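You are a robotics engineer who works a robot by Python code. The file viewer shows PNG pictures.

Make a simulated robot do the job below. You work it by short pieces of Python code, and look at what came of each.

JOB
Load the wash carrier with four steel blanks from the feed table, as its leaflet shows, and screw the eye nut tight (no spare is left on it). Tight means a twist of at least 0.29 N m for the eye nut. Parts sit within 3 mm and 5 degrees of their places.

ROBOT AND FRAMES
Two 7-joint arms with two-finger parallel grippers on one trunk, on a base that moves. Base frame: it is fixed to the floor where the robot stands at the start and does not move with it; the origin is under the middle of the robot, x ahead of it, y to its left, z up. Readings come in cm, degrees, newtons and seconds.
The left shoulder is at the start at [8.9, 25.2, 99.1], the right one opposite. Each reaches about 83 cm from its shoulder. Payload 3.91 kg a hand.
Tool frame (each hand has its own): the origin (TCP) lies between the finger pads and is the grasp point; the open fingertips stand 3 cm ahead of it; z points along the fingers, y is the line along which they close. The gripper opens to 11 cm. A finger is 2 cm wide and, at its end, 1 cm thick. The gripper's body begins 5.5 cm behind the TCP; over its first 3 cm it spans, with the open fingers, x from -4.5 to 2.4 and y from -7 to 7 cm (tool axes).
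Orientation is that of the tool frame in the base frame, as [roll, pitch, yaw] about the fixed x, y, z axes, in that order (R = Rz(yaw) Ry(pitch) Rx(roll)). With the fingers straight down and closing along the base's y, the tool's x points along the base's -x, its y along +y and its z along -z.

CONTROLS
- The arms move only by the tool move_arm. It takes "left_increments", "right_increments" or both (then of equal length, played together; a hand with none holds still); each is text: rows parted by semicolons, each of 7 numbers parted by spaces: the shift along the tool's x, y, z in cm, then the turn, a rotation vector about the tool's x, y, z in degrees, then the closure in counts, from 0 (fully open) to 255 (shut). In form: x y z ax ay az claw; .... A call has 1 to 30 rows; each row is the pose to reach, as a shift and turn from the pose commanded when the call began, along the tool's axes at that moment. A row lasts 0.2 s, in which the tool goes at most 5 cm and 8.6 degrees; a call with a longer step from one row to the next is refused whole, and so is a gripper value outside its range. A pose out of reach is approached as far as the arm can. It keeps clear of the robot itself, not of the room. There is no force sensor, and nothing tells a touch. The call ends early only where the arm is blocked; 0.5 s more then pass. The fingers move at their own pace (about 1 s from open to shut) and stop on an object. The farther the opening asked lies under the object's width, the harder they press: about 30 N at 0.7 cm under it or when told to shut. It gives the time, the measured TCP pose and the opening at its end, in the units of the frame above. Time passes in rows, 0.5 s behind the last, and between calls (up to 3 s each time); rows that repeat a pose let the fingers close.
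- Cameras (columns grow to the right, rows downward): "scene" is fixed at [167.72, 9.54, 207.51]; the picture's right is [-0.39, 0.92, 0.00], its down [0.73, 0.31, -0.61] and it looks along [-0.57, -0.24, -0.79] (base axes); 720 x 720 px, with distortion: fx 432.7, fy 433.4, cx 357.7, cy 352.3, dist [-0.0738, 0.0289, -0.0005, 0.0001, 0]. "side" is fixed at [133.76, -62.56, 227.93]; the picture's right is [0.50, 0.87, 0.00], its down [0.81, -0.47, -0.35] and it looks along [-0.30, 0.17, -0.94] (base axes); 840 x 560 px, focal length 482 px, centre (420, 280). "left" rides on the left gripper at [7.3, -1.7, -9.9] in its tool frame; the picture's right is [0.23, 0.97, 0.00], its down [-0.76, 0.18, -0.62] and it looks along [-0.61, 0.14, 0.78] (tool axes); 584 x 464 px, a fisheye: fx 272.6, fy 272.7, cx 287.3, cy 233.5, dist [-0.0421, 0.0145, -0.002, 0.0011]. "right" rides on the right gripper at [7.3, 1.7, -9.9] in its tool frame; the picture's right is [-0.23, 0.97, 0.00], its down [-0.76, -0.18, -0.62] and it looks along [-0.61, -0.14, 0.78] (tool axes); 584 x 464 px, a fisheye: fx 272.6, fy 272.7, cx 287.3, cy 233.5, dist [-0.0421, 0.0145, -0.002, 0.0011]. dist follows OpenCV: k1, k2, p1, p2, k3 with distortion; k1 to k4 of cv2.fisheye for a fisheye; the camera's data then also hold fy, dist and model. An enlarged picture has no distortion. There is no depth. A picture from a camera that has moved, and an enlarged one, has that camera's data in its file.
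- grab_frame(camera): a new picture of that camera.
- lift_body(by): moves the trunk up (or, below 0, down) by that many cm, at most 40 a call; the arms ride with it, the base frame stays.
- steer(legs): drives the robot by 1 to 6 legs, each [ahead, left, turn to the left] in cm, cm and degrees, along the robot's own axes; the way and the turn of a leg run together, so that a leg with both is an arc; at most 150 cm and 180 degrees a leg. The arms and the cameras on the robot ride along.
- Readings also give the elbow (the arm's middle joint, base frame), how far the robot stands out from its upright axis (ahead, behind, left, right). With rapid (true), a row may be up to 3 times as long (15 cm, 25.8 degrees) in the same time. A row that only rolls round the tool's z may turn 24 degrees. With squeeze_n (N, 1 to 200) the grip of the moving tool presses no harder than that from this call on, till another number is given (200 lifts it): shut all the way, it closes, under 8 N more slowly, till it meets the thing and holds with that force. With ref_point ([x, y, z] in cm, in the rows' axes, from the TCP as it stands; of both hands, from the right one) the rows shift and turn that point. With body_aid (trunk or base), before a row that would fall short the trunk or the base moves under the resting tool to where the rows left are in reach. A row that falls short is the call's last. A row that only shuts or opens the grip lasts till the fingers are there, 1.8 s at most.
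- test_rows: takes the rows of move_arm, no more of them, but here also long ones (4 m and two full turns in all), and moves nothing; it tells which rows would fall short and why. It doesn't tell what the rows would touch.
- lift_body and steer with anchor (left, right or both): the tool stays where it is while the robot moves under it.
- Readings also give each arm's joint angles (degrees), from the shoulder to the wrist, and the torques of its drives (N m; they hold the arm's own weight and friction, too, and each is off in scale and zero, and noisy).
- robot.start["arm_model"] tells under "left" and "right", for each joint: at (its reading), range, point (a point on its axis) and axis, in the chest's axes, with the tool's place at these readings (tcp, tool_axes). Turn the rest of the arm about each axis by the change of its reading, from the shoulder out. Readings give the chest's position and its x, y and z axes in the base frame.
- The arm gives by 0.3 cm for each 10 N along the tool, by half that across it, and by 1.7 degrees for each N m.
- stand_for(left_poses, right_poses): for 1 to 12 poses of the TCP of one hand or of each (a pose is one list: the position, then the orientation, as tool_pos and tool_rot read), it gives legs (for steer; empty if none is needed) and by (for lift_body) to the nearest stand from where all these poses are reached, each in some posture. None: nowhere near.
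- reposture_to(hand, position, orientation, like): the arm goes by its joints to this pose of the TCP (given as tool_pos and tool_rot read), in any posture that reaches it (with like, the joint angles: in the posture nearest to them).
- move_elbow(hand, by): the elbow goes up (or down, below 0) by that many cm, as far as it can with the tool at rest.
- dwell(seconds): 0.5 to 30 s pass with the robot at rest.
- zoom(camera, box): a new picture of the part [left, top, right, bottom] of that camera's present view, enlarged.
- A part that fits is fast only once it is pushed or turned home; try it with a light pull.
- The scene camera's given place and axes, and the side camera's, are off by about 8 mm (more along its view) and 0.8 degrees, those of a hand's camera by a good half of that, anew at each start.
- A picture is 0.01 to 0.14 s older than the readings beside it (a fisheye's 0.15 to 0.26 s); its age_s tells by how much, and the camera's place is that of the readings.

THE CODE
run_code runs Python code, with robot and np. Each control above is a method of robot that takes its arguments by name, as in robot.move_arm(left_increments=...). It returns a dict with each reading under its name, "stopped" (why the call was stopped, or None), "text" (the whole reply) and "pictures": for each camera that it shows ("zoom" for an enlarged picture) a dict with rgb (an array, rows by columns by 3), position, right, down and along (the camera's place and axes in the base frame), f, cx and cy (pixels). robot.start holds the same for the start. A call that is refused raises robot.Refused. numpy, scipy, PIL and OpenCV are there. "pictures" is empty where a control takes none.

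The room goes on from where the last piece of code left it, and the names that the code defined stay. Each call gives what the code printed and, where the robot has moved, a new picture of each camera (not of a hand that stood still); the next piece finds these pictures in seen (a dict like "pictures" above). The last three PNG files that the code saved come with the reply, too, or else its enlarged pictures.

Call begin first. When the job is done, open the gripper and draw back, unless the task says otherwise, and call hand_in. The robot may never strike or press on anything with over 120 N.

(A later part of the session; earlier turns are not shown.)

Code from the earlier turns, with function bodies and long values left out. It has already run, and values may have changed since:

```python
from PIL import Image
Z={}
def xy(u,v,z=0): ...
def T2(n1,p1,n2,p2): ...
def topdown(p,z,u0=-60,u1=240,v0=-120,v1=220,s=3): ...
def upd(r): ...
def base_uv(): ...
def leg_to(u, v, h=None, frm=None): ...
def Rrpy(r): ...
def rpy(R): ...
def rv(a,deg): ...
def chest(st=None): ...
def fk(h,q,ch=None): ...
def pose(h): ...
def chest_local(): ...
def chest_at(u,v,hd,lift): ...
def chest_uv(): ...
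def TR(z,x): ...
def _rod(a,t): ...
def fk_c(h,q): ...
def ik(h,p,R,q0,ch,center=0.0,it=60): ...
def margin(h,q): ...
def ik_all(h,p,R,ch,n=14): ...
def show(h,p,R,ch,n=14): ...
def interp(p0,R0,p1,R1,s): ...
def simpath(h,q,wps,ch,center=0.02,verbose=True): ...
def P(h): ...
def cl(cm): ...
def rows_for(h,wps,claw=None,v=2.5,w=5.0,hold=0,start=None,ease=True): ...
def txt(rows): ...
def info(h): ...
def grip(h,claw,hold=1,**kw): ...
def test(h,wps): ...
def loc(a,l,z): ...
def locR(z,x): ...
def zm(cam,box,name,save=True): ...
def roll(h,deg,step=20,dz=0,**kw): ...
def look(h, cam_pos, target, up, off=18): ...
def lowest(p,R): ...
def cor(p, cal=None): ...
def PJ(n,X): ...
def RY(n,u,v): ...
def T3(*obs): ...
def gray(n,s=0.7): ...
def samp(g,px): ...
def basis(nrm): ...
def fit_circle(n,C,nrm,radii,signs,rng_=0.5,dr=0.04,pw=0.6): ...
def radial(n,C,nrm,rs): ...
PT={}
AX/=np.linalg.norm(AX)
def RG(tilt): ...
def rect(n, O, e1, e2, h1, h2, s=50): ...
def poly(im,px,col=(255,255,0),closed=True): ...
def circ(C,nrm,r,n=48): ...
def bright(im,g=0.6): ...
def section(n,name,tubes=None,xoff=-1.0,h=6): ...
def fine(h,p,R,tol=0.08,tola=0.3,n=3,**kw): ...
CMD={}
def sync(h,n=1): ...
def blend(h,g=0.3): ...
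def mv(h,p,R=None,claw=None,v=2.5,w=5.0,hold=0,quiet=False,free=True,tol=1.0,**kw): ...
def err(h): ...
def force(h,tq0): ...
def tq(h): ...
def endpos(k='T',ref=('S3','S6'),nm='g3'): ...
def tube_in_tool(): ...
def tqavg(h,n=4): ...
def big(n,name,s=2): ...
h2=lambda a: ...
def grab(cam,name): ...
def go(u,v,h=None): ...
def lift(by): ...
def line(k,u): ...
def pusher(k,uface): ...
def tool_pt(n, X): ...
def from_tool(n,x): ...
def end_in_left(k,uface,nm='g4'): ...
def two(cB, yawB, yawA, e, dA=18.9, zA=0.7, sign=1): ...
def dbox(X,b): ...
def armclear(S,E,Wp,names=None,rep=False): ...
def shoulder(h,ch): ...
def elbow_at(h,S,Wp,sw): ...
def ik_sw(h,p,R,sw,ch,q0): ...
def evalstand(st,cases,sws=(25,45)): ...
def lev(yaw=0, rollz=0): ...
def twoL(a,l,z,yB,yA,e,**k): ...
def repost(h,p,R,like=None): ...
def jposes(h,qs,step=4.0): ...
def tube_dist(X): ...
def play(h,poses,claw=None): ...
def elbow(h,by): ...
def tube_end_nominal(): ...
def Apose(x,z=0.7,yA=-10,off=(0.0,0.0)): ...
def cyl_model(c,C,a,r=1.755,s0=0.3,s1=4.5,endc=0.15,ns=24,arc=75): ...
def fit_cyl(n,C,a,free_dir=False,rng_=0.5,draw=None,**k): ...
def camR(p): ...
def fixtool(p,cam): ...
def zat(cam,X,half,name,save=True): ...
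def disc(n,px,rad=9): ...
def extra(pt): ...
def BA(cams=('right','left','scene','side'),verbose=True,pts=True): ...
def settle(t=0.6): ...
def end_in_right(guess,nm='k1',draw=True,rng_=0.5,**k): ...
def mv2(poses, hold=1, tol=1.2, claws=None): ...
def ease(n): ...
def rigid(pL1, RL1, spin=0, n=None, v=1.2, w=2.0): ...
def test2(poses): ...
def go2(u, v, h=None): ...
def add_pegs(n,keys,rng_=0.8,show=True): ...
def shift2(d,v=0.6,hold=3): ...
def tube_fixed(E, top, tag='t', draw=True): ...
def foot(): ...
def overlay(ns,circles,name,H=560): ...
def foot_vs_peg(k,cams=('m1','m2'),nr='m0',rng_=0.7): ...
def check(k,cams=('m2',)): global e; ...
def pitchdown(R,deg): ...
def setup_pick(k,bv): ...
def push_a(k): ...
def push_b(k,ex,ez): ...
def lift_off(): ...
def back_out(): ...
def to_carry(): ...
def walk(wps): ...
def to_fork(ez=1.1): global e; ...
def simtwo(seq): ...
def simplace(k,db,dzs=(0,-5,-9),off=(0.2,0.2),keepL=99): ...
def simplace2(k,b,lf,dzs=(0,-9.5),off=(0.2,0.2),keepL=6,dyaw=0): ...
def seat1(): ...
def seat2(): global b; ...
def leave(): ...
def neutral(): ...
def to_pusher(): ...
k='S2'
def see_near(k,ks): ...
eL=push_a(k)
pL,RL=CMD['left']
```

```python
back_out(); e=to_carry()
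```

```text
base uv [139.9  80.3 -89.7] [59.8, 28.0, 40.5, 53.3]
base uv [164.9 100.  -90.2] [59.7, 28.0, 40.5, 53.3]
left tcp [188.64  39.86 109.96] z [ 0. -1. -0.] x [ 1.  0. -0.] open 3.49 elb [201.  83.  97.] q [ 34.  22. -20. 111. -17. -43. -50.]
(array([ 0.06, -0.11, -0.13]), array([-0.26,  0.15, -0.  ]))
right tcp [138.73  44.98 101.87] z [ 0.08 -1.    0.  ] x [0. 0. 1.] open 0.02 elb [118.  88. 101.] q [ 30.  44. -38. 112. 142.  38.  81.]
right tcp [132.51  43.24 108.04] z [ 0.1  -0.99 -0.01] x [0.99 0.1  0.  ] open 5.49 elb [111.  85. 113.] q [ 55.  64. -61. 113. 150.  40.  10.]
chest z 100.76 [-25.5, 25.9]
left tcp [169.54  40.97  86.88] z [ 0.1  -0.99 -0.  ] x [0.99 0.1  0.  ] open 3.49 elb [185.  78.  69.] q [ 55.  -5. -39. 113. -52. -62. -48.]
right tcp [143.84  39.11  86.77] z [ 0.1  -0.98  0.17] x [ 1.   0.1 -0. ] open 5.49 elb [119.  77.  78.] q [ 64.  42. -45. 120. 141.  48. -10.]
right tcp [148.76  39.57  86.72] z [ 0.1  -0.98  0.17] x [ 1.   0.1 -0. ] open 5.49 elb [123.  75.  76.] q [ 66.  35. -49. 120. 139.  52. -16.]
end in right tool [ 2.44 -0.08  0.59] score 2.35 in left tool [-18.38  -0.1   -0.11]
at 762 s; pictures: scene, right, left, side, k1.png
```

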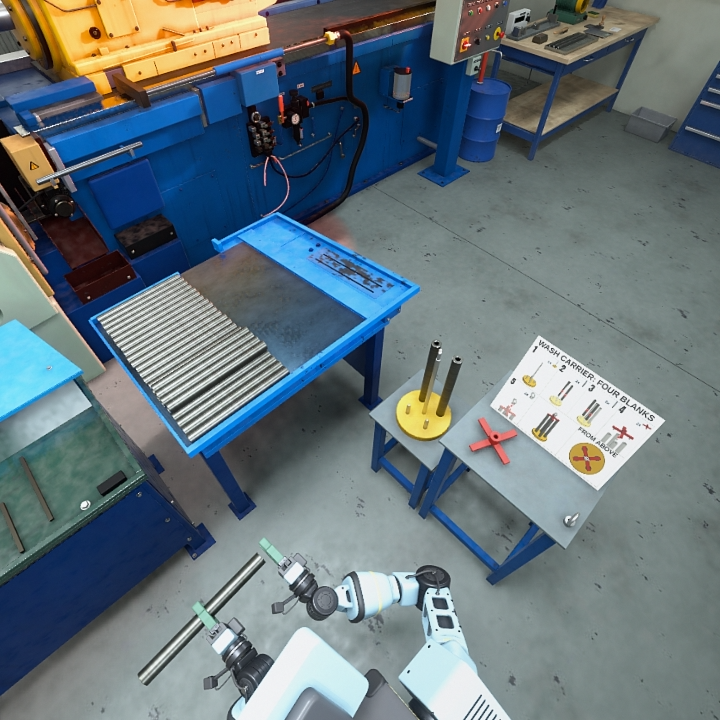

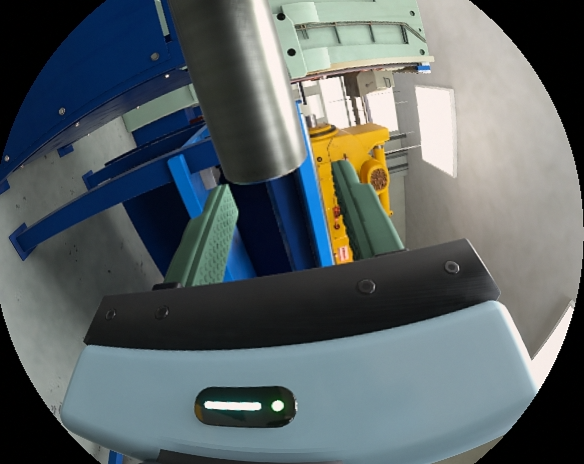

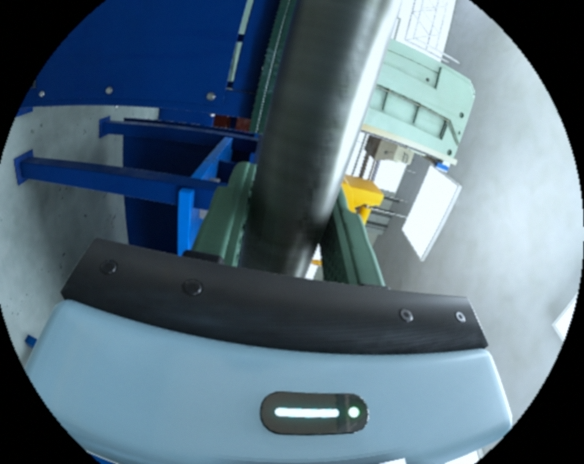

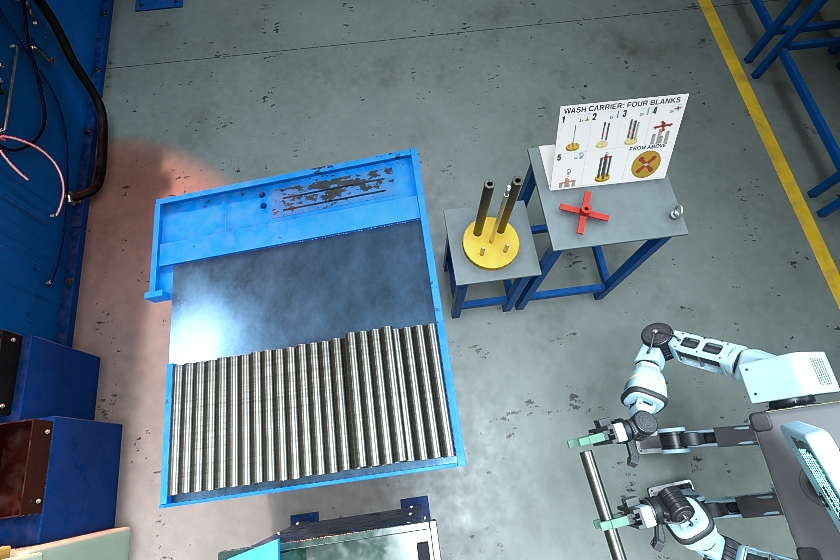

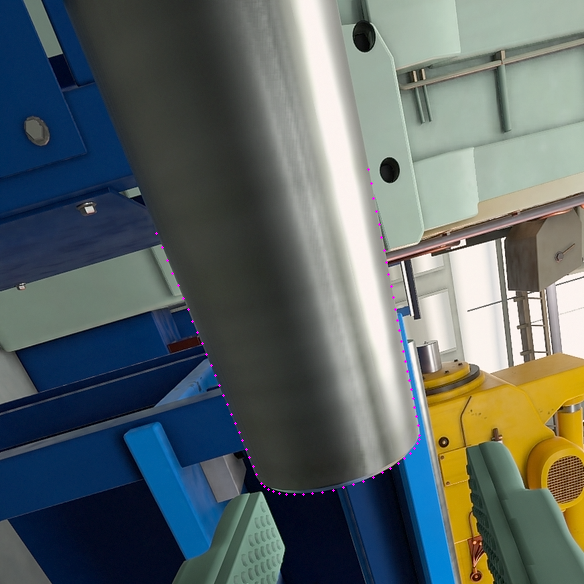

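```python
def second_hand():
    pR,RR=CMD['right']
    mv('right',pR+RR@np.array([e[0]+1.2,e[1],0]),RR,v=1,hold=2)
    grip('right',255,hold=3)
second_hand()
walk([(165,100,-150),(160,72,-150)])
to_fork()
```

```text
right tcp [152.34  39.8   86.77] z [ 0.1  -0.98  0.17] x [ 1.   0.1 -0. ] open 5.49 elb [125.  74.  75.] q [ 66.  29. -51. 118. 137.  55. -18.]
right opening 3.51
base uv [ 164.7  100.  -150.1]
3.49 3.51
base uv [ 160.    71.8 -150.2]
3.49 3.51
right opening 4.81
right tcp [99.84 55.64 86.76] z [-0.8  -0.58  0.17] x [ 0.58 -0.81 -0.  ] open 4.81 elb [118.  96.  76.] q [ 65.  35. -48. 120. 140.  52. -16.]
right opening 1.17
end in right tool [ 2.81 -0.06  0.56] score 2.22 in left tool [-18.29  -0.09  -0.38]
at 776 s; pictures: scene, right, left, side, k1.png
```

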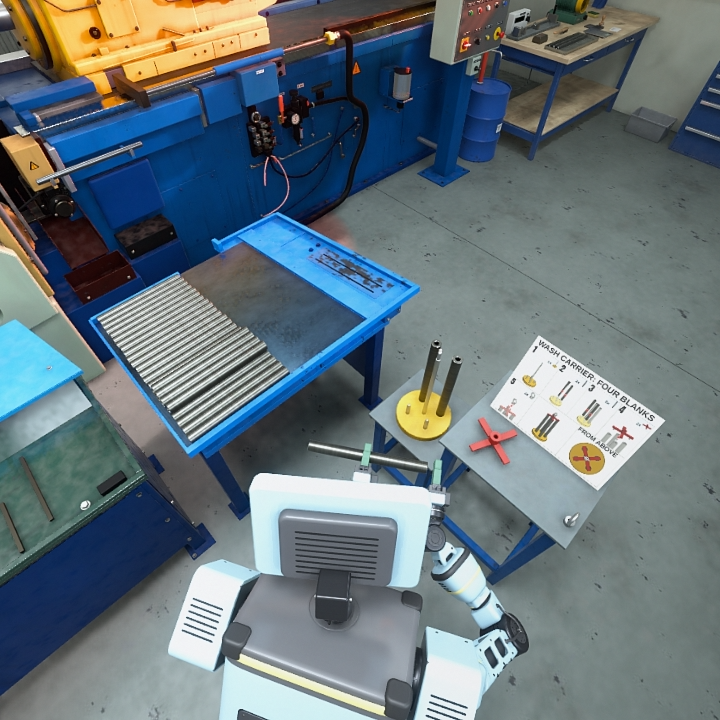

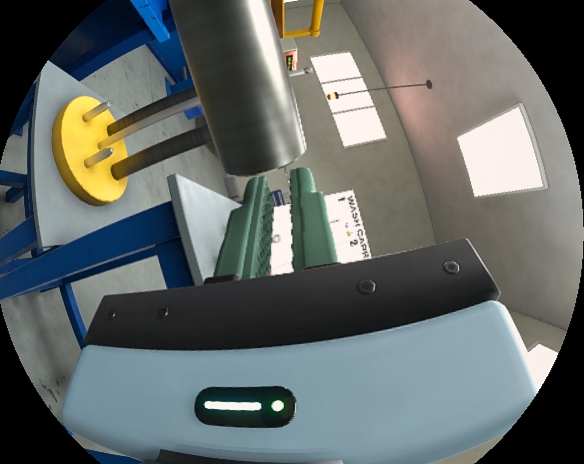

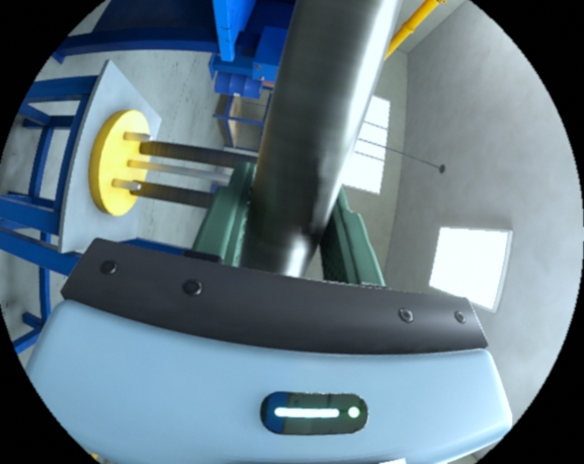

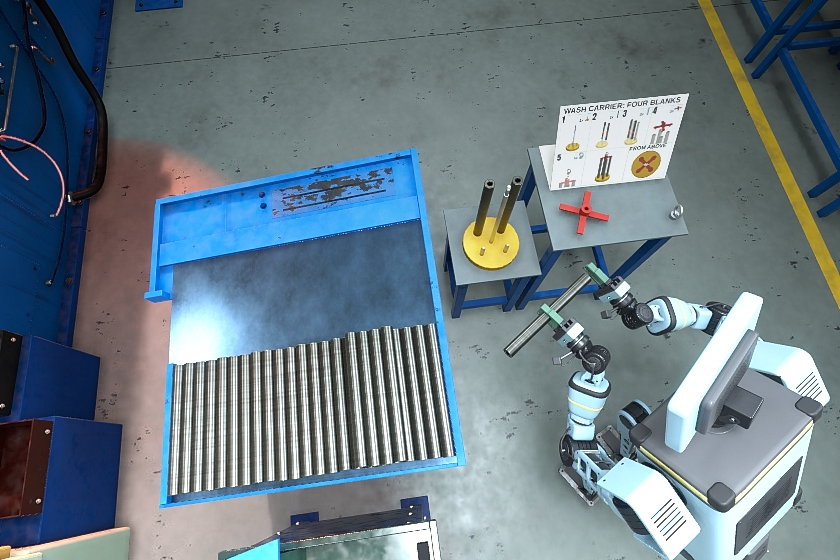

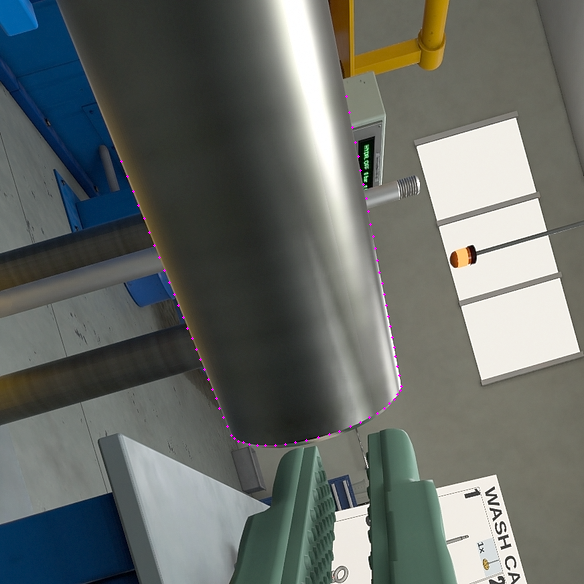

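```python
def close_gap():
    global e
    pR,RR=CMD['right']
    mv('right',pR+RR@np.array([e[0]-1.35,e[1],e[2]-1.15]),RR,v=0.5,hold=3,free=False)
    e=end_in_right([1.35,0,1.15],rng_=0.3)
    pR,RR=CMD['right']
    mv('right',pR+RR@np.array([np.clip(e[0]-0.92,0.2,0.6),0,0]),RR,v=0.3,hold=2,free=False)
close_gap()
seq=[(loc(60,4,87.5),lev(5,25),0),(loc(61,2,88),lev(1,55),0),(loc(62,-2,89),lev(-7,90),-5)]
simtwo(seq)
```

```text
right tcp [100.99  54.74  86.51] z [-0.8  -0.58  0.17] x [ 0.58 -0.81 -0.  ] open 1.17 elb [118.  96.  75.] q [ 65.  33. -49. 120. 138.  54. -17.]
end in right tool [1.2  0.07 1.29] score 1.92 in left tool [-18.49  -0.11  -0.09]
right tcp [101.19  54.49  86.51] z [-0.8  -0.58  0.17] x [ 0.58 -0.81 -0.  ] open 1.17 elb [118.  95.  75.] q [ 65.  33. -49. 120. 138.  54. -18.]
[('left', array([ 63.,   1., -45., 110., -48., -68., -66.]), 19), ('right', array([ 54.,  23., -44., 110., 121.,  48.,  12.]), 24)]
[('left', array([ 72.,   6., -53., 108., -40., -72., -88.]), 24), ('right', array([ 48.,   7., -43.,  96., 105.,  51.,  47.]), 30)]
[('left', array([  85.,    9.,  -64.,  105.,  -30.,  -72., -114.]), 29), ('right', array([ 54., -13., -42.,  73.,  95.,  66.,  84.]), 10)]
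at 778 s; pictures: scene, right, side, k1.png
```

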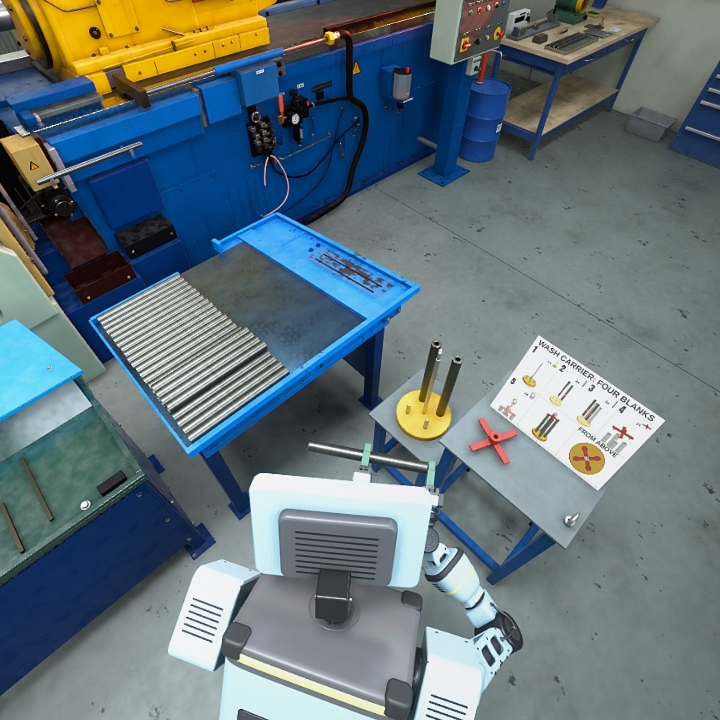

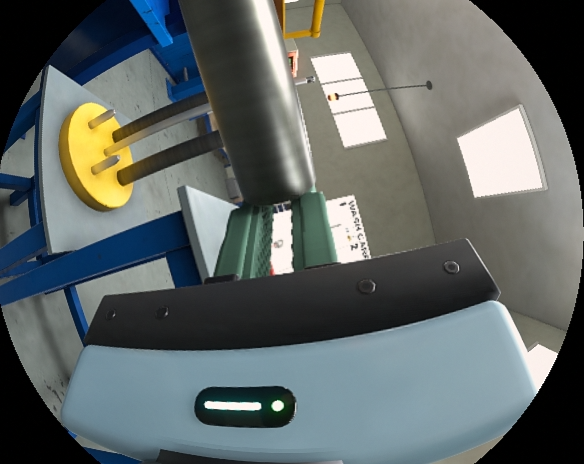

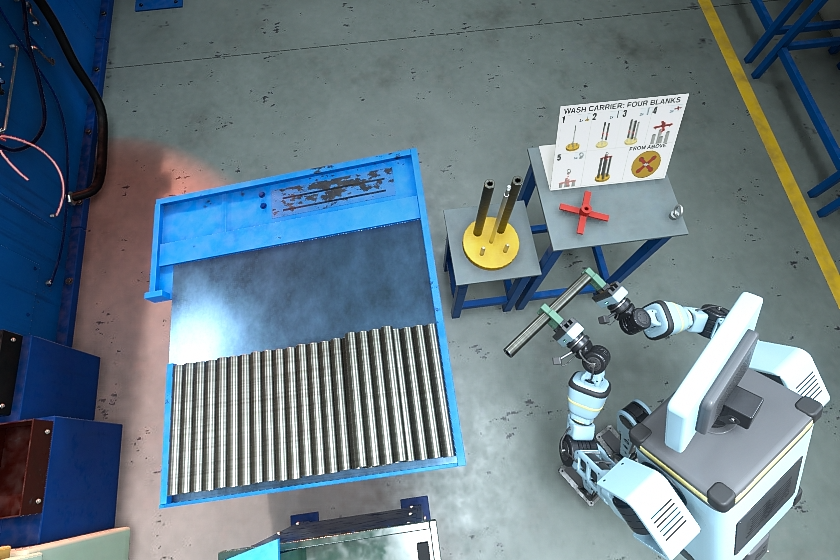

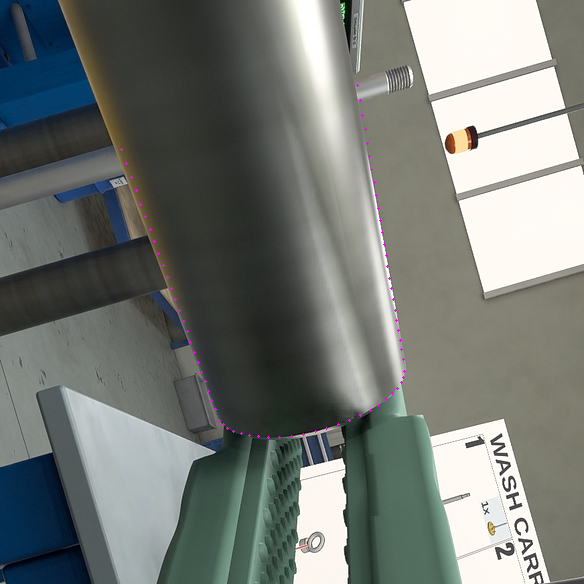

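```python
seq=[(loc(60,3,87.5),lev(5,25),0),(loc(61,0,88),lev(1,55),0),(loc(62,-5,89),lev(-7,90),-5)]
simtwo(seq)
def upright(seq):
    global e
    e=np.array([0.9,0,1.1])
    for a in seq:
        ps=rigid(*a); assert test2(ps)
        mv2(ps,hold=3); info('left'); info('right')
        e=end_in_right(e,rng_=0.3)
        assert abs(e[1])<0.5 and 0.3<e[2]<1.8
    print('foot',foot(),base_uv())
upright(seq)
for b_ in[(138,56,-150),(139,55,-150),(137,58,-147),(140,54,-153)]:
    print(b_); simplace2('pD',b_,0.5)
```

```text
[('left', array([ 64.,  -1., -46., 109., -49., -68., -65.]), 19), ('right', array([ 53.,  24., -43., 111., 122.,  47.,  13.]), 24)]
[('left', array([ 73.,   3., -55., 105., -42., -73., -88.]), 23), ('right', array([ 47.,  10., -41.,  97., 106.,  49.,  47.]), 33)]
[('left', array([  86.,    5.,  -65.,  100.,  -32.,  -73., -114.]), 26), ('right', array([ 52.,  -9., -40.,  79.,  97.,  64.,  82.]), 14)]
every row is in reach
errL [ 0.08  0.15 -0.08] [ 0.24 -0.17  0.13] errR [-0.03  0.12  0.09] [-0.07 -0.07  0.02] open 3.49 1.17
left tcp [109.51  39.57  87.42] z [-0.82 -0.57 -0.  ] x [ 0.52 -0.74  0.42] open 3.49 elb [149.  41.  70.] q [ 61.  -3. -44. 109. -50. -66. -68.]
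right tcp [100.59  54.75  79.04] z [-0.85 -0.5   0.15] x [ 0.52 -0.75  0.42] open 1.17 elb [124.  94.  70.] q [ 54.  24. -43. 111. 122.  48.  13.]
end in right tool [ 0.71 -0.07  1.54] score 2.10 in left tool [-18.75  -0.01   0.19]
every row is in reach
errL [0.04 0.01 0.14] [-0.23 -0.01  0.34] errR [-0.18  0.21 -0.39] [ 0.01 -0.21 -0.06] open 3.49 1.26
left tcp [107.12  41.53  88.14] z [-0.86 -0.52  0.  ] x [ 0.3  -0.49  0.82] open 3.49 elb [147.  38.  73.] q [ 69.   0. -51. 106. -45. -70. -92.]
right tcp [102.56  51.84  71.45] z [-0.92 -0.38  0.09] x [ 0.29 -0.5   0.82] open 1.26 elb [130.  88.  68.] q [ 48.  10. -41.  97. 106.  49.  48.]
end in right tool [0.8  0.01 1.36] score 2.21 in left tool [-19.3   -0.09  -0.11]
every row is in reach
errL [-0.18  0.27  0.41] [-0.53  0.29 -0.3 ] errR [ 0.    0.15 -0.79] [-0.14 -0.49  0.07] open 3.49 1.26
left tcp [103.55  45.64  89.41] z [-0.92 -0.38  0.01] x [0.01 0.01 1.  ] open 3.49 elb [143.  35.  77.] q [  81.    2.  -60.  100.  -35.  -69. -119.]
right tcp [105.22  45.67  68.71] z [-0.99 -0.14 -0.01] x [-0.01 -0.    1.  ] open 1.26 elb [134.  78.  69.] q [ 51. -10. -40.  78.  96.  63.  83.]
end in right tool [ 0.85 -0.01  1.23] score 2.31 in left tool [-19.86  -0.17  -0.51]
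foot [103.99  45.49  69.55] (np.float64(160.01353329395232), np.float64(71.83463762548827), -150.20000000000002)
(138, 56, -150)
   0  l q[  86.    0.  -59.   89.  -33.  -63. -116.] m23 e0.0 elb[118.  18.  79.] {}| r q[ 59. -11. -38.  67.  98.  61.  87.] m12 e0.0 elb[109.  59.  71.] {}|
   -9.5  l q[  83.    1.  -63.   84.  -39.  -59. -107.] m23 e0.0 elb[120.  19.  78.] {}| r q[ 65. -14. -43.  39.  91.  63. 112.] m9 e0.0 elb[107.  56.  73.] {'stand': 2.1}|
(139, 55, -150)
   0  l q[  87.   -2.  -59.   86.  -33.  -62. -115.] m20 e0.0 elb[119.  18.  80.] {}| r q[ 59.  -9. -37.  68.  99.  60.  87.] m13 e0.0 elb[109.  59.  71.] {}|
   -9.5  l q[  84.   -1.  -63.   81.  -40.  -59. -106.] m21 e0.0 elb[120.  19.  78.] {}| r q[ 65. -12. -42.  41.  91.  62. 112.] m11 e0.0 elb[108.  56.  72.] {'stand': 2.1}|
(137, 58, -147)
   0  l q[  87.   -0.  -60.   88.  -31.  -60. -116.] m22 e0.0 elb[119.  20.  80.] {}| r q[ 59. -11. -37.  67.  97.  63.  87.] m12 e0.0 elb[107.  59.  71.] {}|
   -9.5  l q[  83.    1.  -63.   84.  -38.  -57. -107.] m23 e0.0 elb[121.  20.  78.] {}| r q[ 65. -14. -41.  39.  91.  65. 112.] m9 e0.0 elb[106.  56.  73.] {'stand': 2.1}|
(140, 54, -153)
   0  l q[  87.   -1.  -58.   86.  -34.  -64. -115.] m22 e0.0 elb[118.  18.  80.] {'feed': 5.8}| r q[ 61. -11. -38.  65.  99.  58.  88.] m12 e0.0 elb[110.  58.  71.] {}|
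   -9.5  l q[  83.    0.  -62.   82.  -40.  -60. -106.] m22 e0.0 elb[120.  18.  78.] {}| r q[ 67. -14. -44.  36.  91.  61. 115.] m9 e0.0 elb[109.  55.  73.] {'stand': 2.2}|
at 790 s; pictures: scene, right, left, side, k1.png
```

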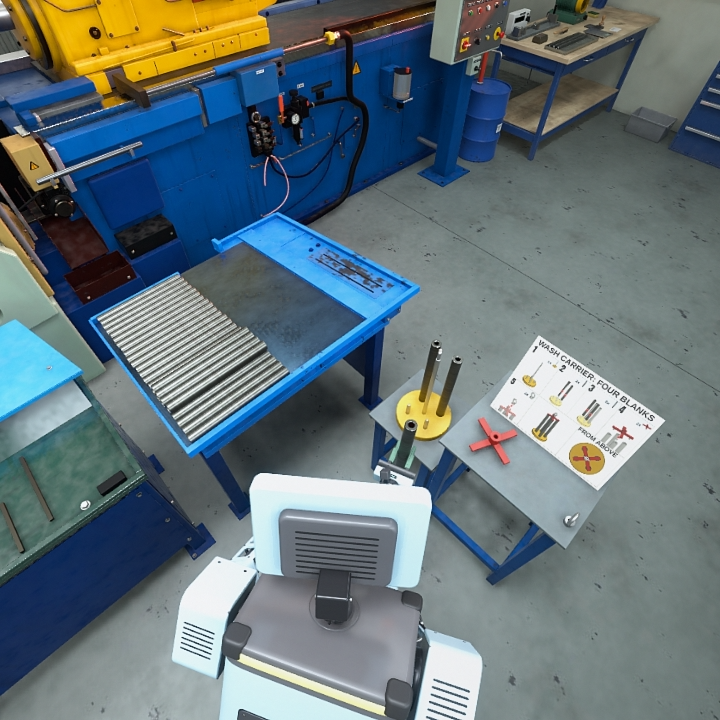

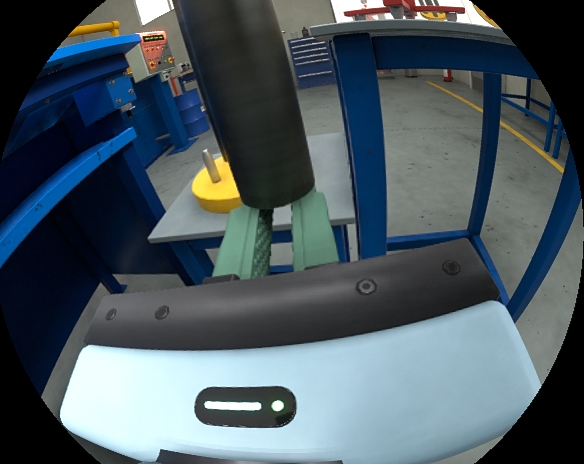

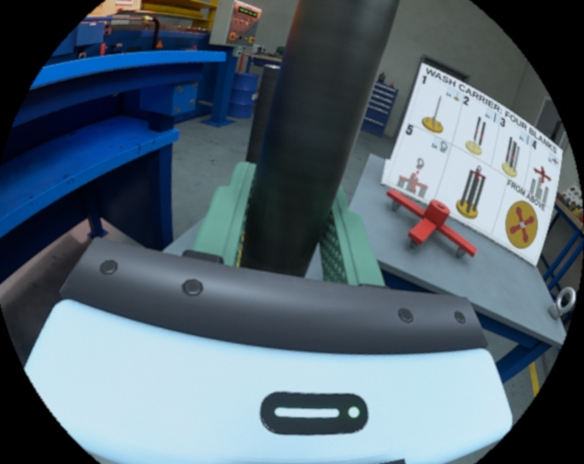

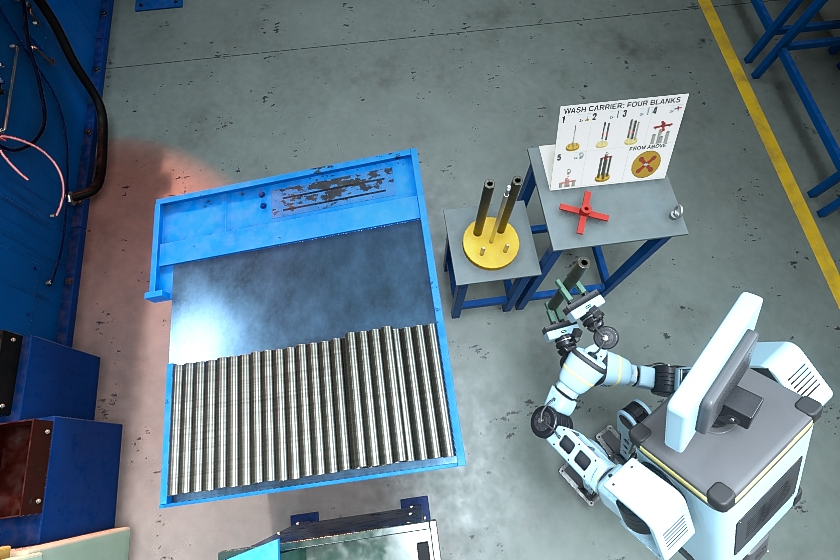

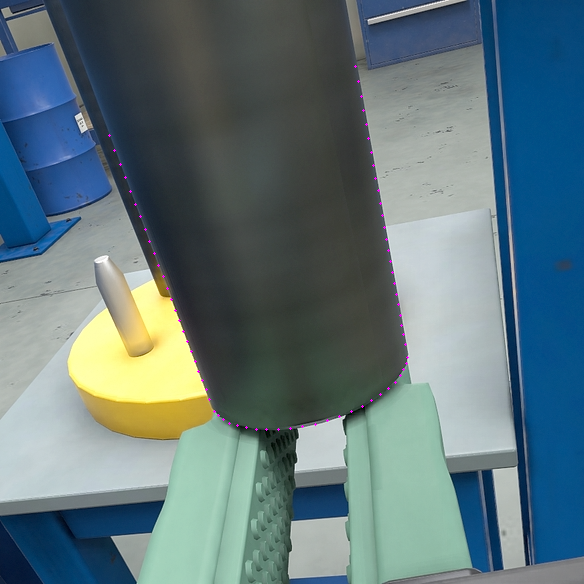

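```python
walk([(149,60,-150),(138,55,-150)])
print('foot',foot()); info('left'); info('right')
grip('right',cl(2.3),hold=3)
e=end_in_right(e,rng_=0.25)
k='pD'
pL,RL=CMD['left']; mv('left',pL-RL[:,2]*0.3,RL,v=0.2,hold=1,free=False)
d=PT[k]+[0.1,0.1,3.0]-foot(); print(d)
shift2([d[0],d[1],0],v=0.8,hold=1); shift2([0,0,d[2]],v=0.8,hold=3); info('left'); info('right')
check(k,cams=('m2',))
```

```text
base uv [ 149.2   60.2 -150.2]
3.49 1.26
base uv [ 138.    55.2 -150.2]
3.49 1.26
foot [81.92 28.57 69.81]
left tcp [81.61 28.8  89.57] z [-0.92 -0.38  0.01] x [0.01 0.01 1.  ] open 3.49 elb [121.  18.  77.] q [  81.    2.  -60.  101.  -35.  -70. -120.]
right tcp [83.14 28.75 68.97] z [-0.99 -0.14 -0.  ] x [-0. -0.  1.] open 1.26 elb [112.  61.  69.] q [ 51. -10. -40.  78.  95.  63.  83.]
right opening 2.29
end in right tool [0.82 0.23 1.24] score 2.16 in left tool [-19.74  -0.17  -0.4 ]
left tcp [81.8  28.82 89.6 ] z [-0.92 -0.38  0.01] x [0.01 0.   1.  ] open 3.49 elb [121.  18.  77.] q [  81.    2.  -60.  101.  -35.  -70. -119.]
[-4.93 -1.59 -3.18]
errL [-0.22  0.2   0.51] [ 0.52  0.3  -0.  ] errR [ 0.09  0.2  -0.72] [-0.67 -0.55 -0.2 ] open 3.49 2.33
errL [-0.19  0.16  0.24] [ 0.47  0.2  -0.2 ] errR [-0.16  0.19 -0.79] [-0.66 -0.56 -0.1 ] open 3.49 2.33
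left tcp [76.94 27.21 86.22] z [-0.92 -0.38  0.01] x [0.01 0.   1.  ] open 3.49 elb [119.  19.  78.] q [  82.   -1.  -59.   87.  -38.  -61. -112.]
right tcp [78.05 27.2  65.8 ] z [-0.99 -0.14 -0.01] x [-0.01  0.01  1.  ] open 2.33 elb [109.  58.  71.] q [ 59. -11. -37.  61.  94.  59.  94.]
end in right tool [0.87 0.3  1.17] score 2.38 in left tool [-19.56   0.11  -0.12]
foot - peg tip [0.43 0.27 3.06] [0.06, 0.06]  (by the readings [-0.01  0.2   3.01] )
at 801 s; pictures: scene, right, left, side, k1.png, m.png
```

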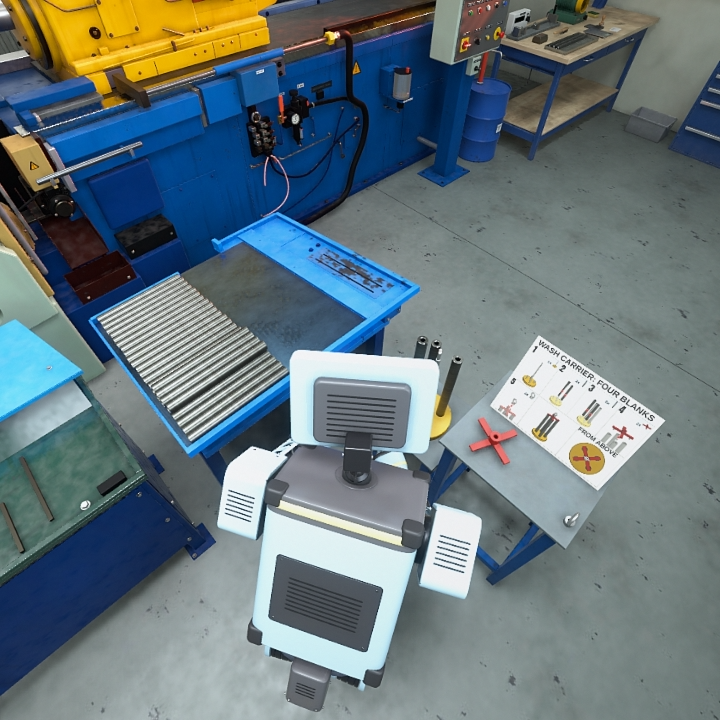

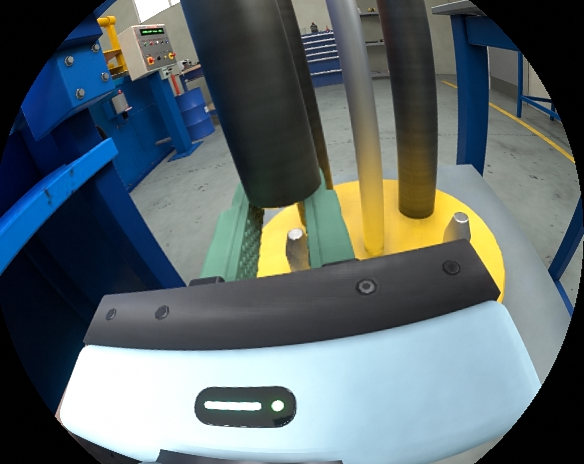

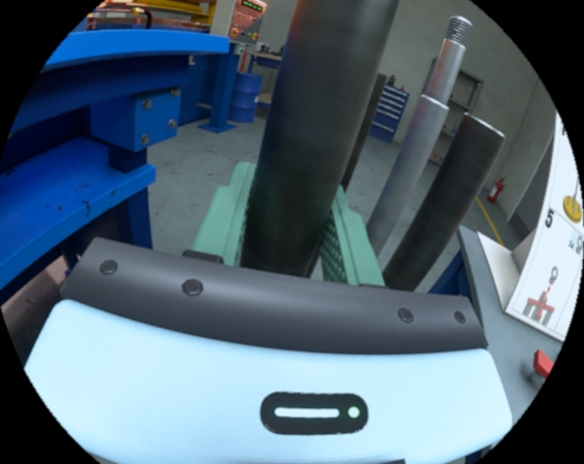

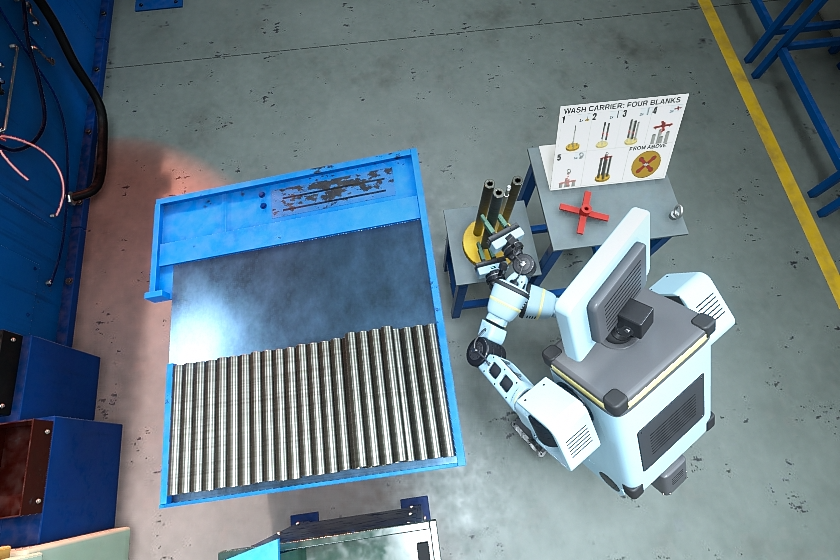

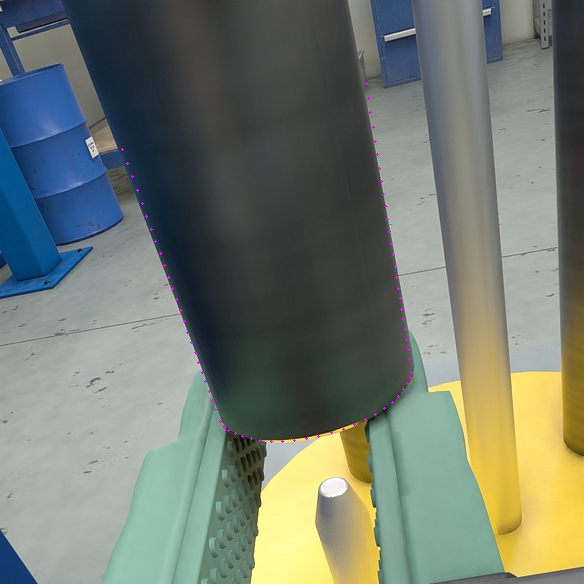

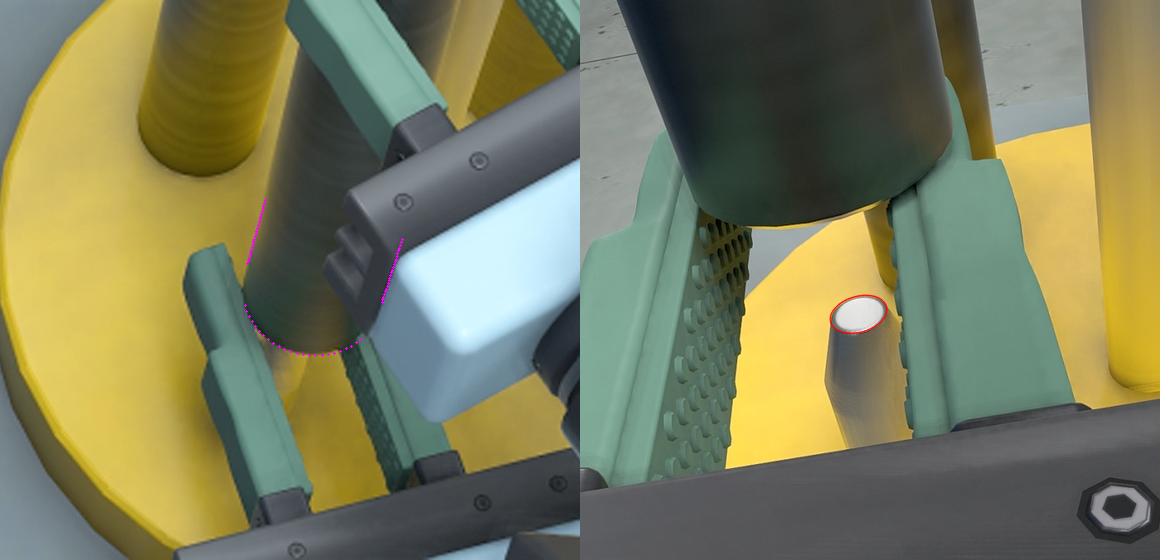

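```python
pR,RR=CMD['right']
mv('right',pR+RR[:,1]*0.4,RR,v=0.15,hold=2,free=False)
mv('right',pR+RR[:,1]*0.25,RR,v=0.15,hold=2,free=False)
e=end_in_right(e,rng_=0.25,draw=False)
shift2([-0.38,-0.3,-0.8],v=0.4,hold=3)
r=check(k,cams=('m2',))
```

```text
right tcp [78.   27.47 65.81] z [-0.99 -0.14 -0.01] x [-0.01  0.    1.  ] open 2.27 elb [109.  58.  71.] q [ 58. -11. -36.  63.  94.  59.  93.]
right tcp [78.02 27.42 65.84] z [-0.99 -0.14 -0.01] x [-0.01  0.    1.  ] open 2.27 elb [109.  58.  71.] q [ 58. -11. -36.  62.  94.  59.  94.]
end in right tool [0.87 0.3  1.17] score 2.39 in left tool [-19.62   0.13  -0.16]
errL [-0.31  0.26  0.28] [ 0.86  0.2  -0.  ] errR [-0.13  0.13 -0.76] [-0.28 -0.56 -0.  ] open 3.49 2.27
end in right tool [0.88 0.29 1.15] score 2.40 in left tool [-19.56   0.    -0.21]
foot - peg tip [-0.    0.17  2.22] [0.01, 0.01]  (by the readings [-0.38  0.08  2.25] )
at 804 s; pictures: scene, right, left, side, m.png
```

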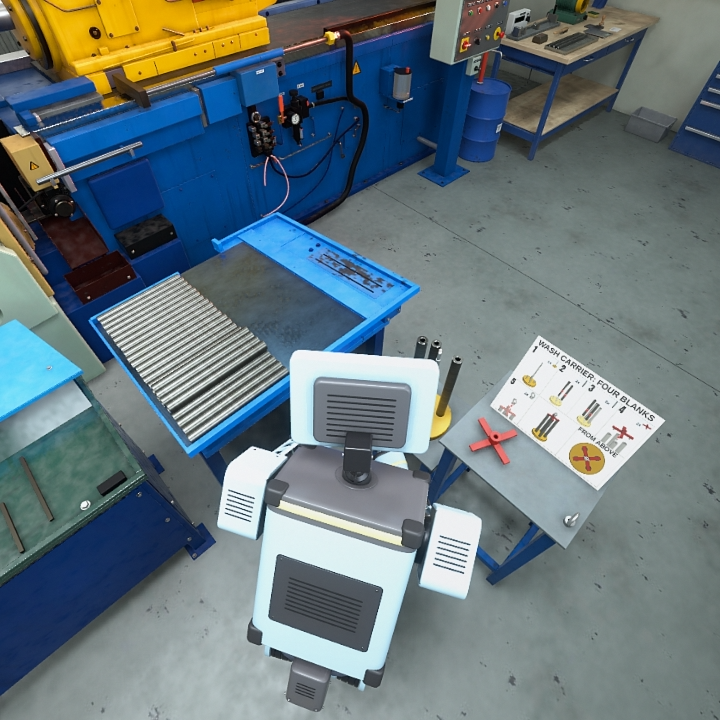

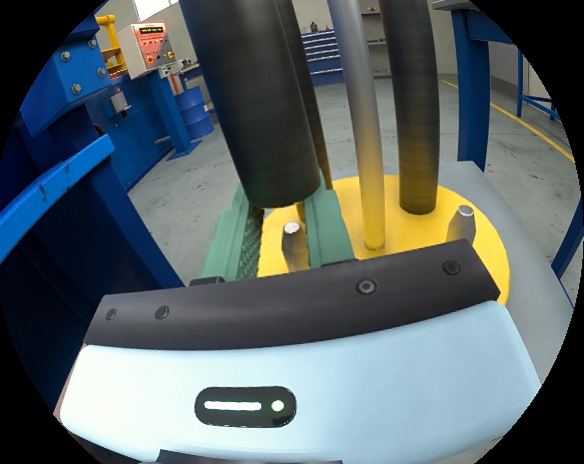

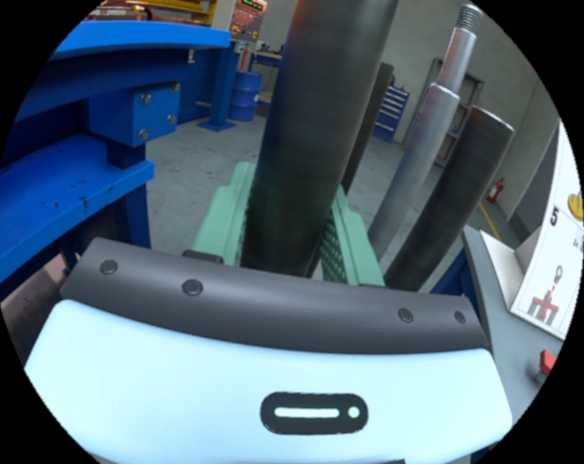

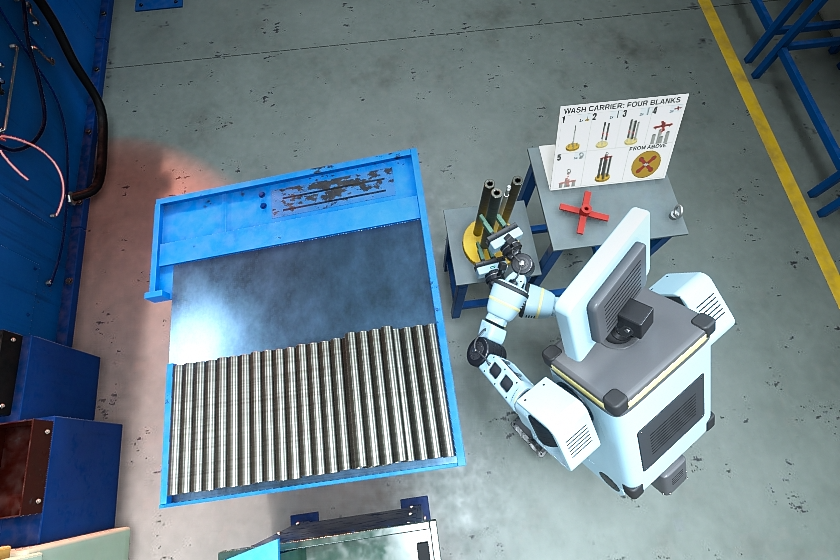

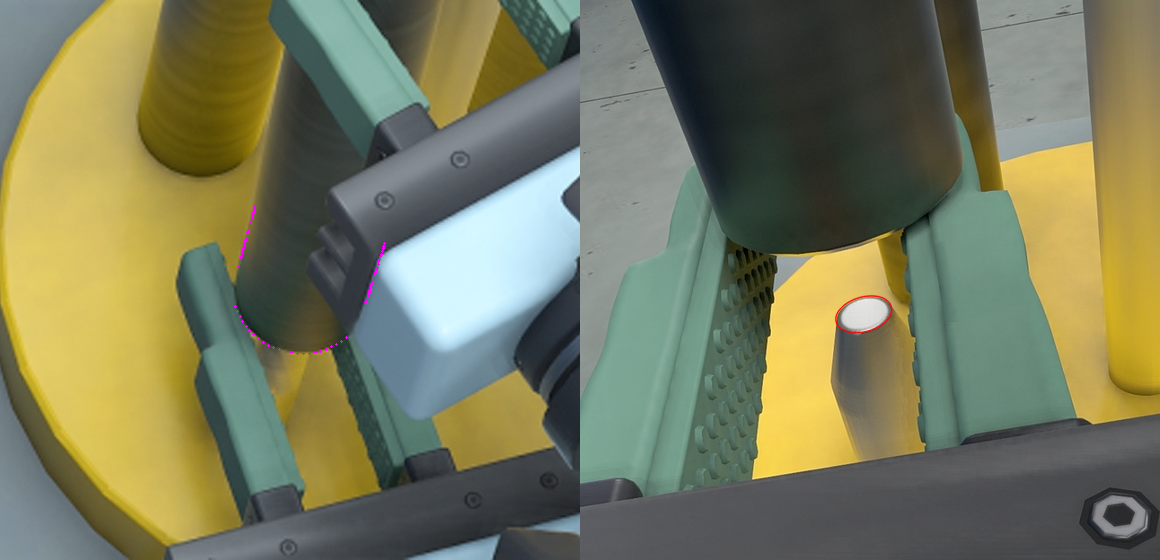

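```python
shift2([0,-0.06,-1.2],v=0.4,hold=3); r=check(k,cams=('m2',))
assert np.hypot(r[0],r[1])<0.3
shift2([0,0,-2.15],v=0.3,hold=3); info('left'); info('right')
e=end_in_right(e,rng_=0.3); print(foot()-PT[k])
zat('side',PT[k]+[0,0,-2],9,'a1')
```

```text
errL [-0.33  0.29  0.31] [ 0.91  0.4  -0.1 ] errR [-0.14  0.13 -0.77] [-0.25 -0.47 -0.  ] open 3.49 2.27
end in right tool [0.85 0.27 1.18] score 2.31 in left tool [-19.63  -0.08  -0.24]
foot - peg tip [-0.03  0.11  1.1 ] [0.01, 0.01]  (by the readings [-0.41 -0.    1.01] )
errL [-0.15  0.3   0.24] [0.78 0.25 0.1 ] errR [-0.03  0.02 -0.62] [-0.34 -0.43 -0.1 ] open 3.49 2.26
left tcp [76.61 26.99 82.07] z [-0.92 -0.39  0.01] x [ 0.01 -0.    1.  ] open 3.49 elb [120.  19.  77.] q [  80.   -1.  -61.   82.  -43.  -57. -106.]
right tcp [77.77 26.92 61.82] z [-0.99 -0.14 -0.01] x [-0.01  0.01  1.  ] open 2.26 elb [108.  56.  72.] q [ 62. -12. -39.  49.  91.  61. 105.]
end in right tool [0.88 0.3  1.18] score 2.37 in left tool [-19.38  -0.08  -0.1 ]
[-0.3  -0.09 -0.96]
at 808 s; pictures: scene, right, left, side, m.png, k1.png, a1.png
```

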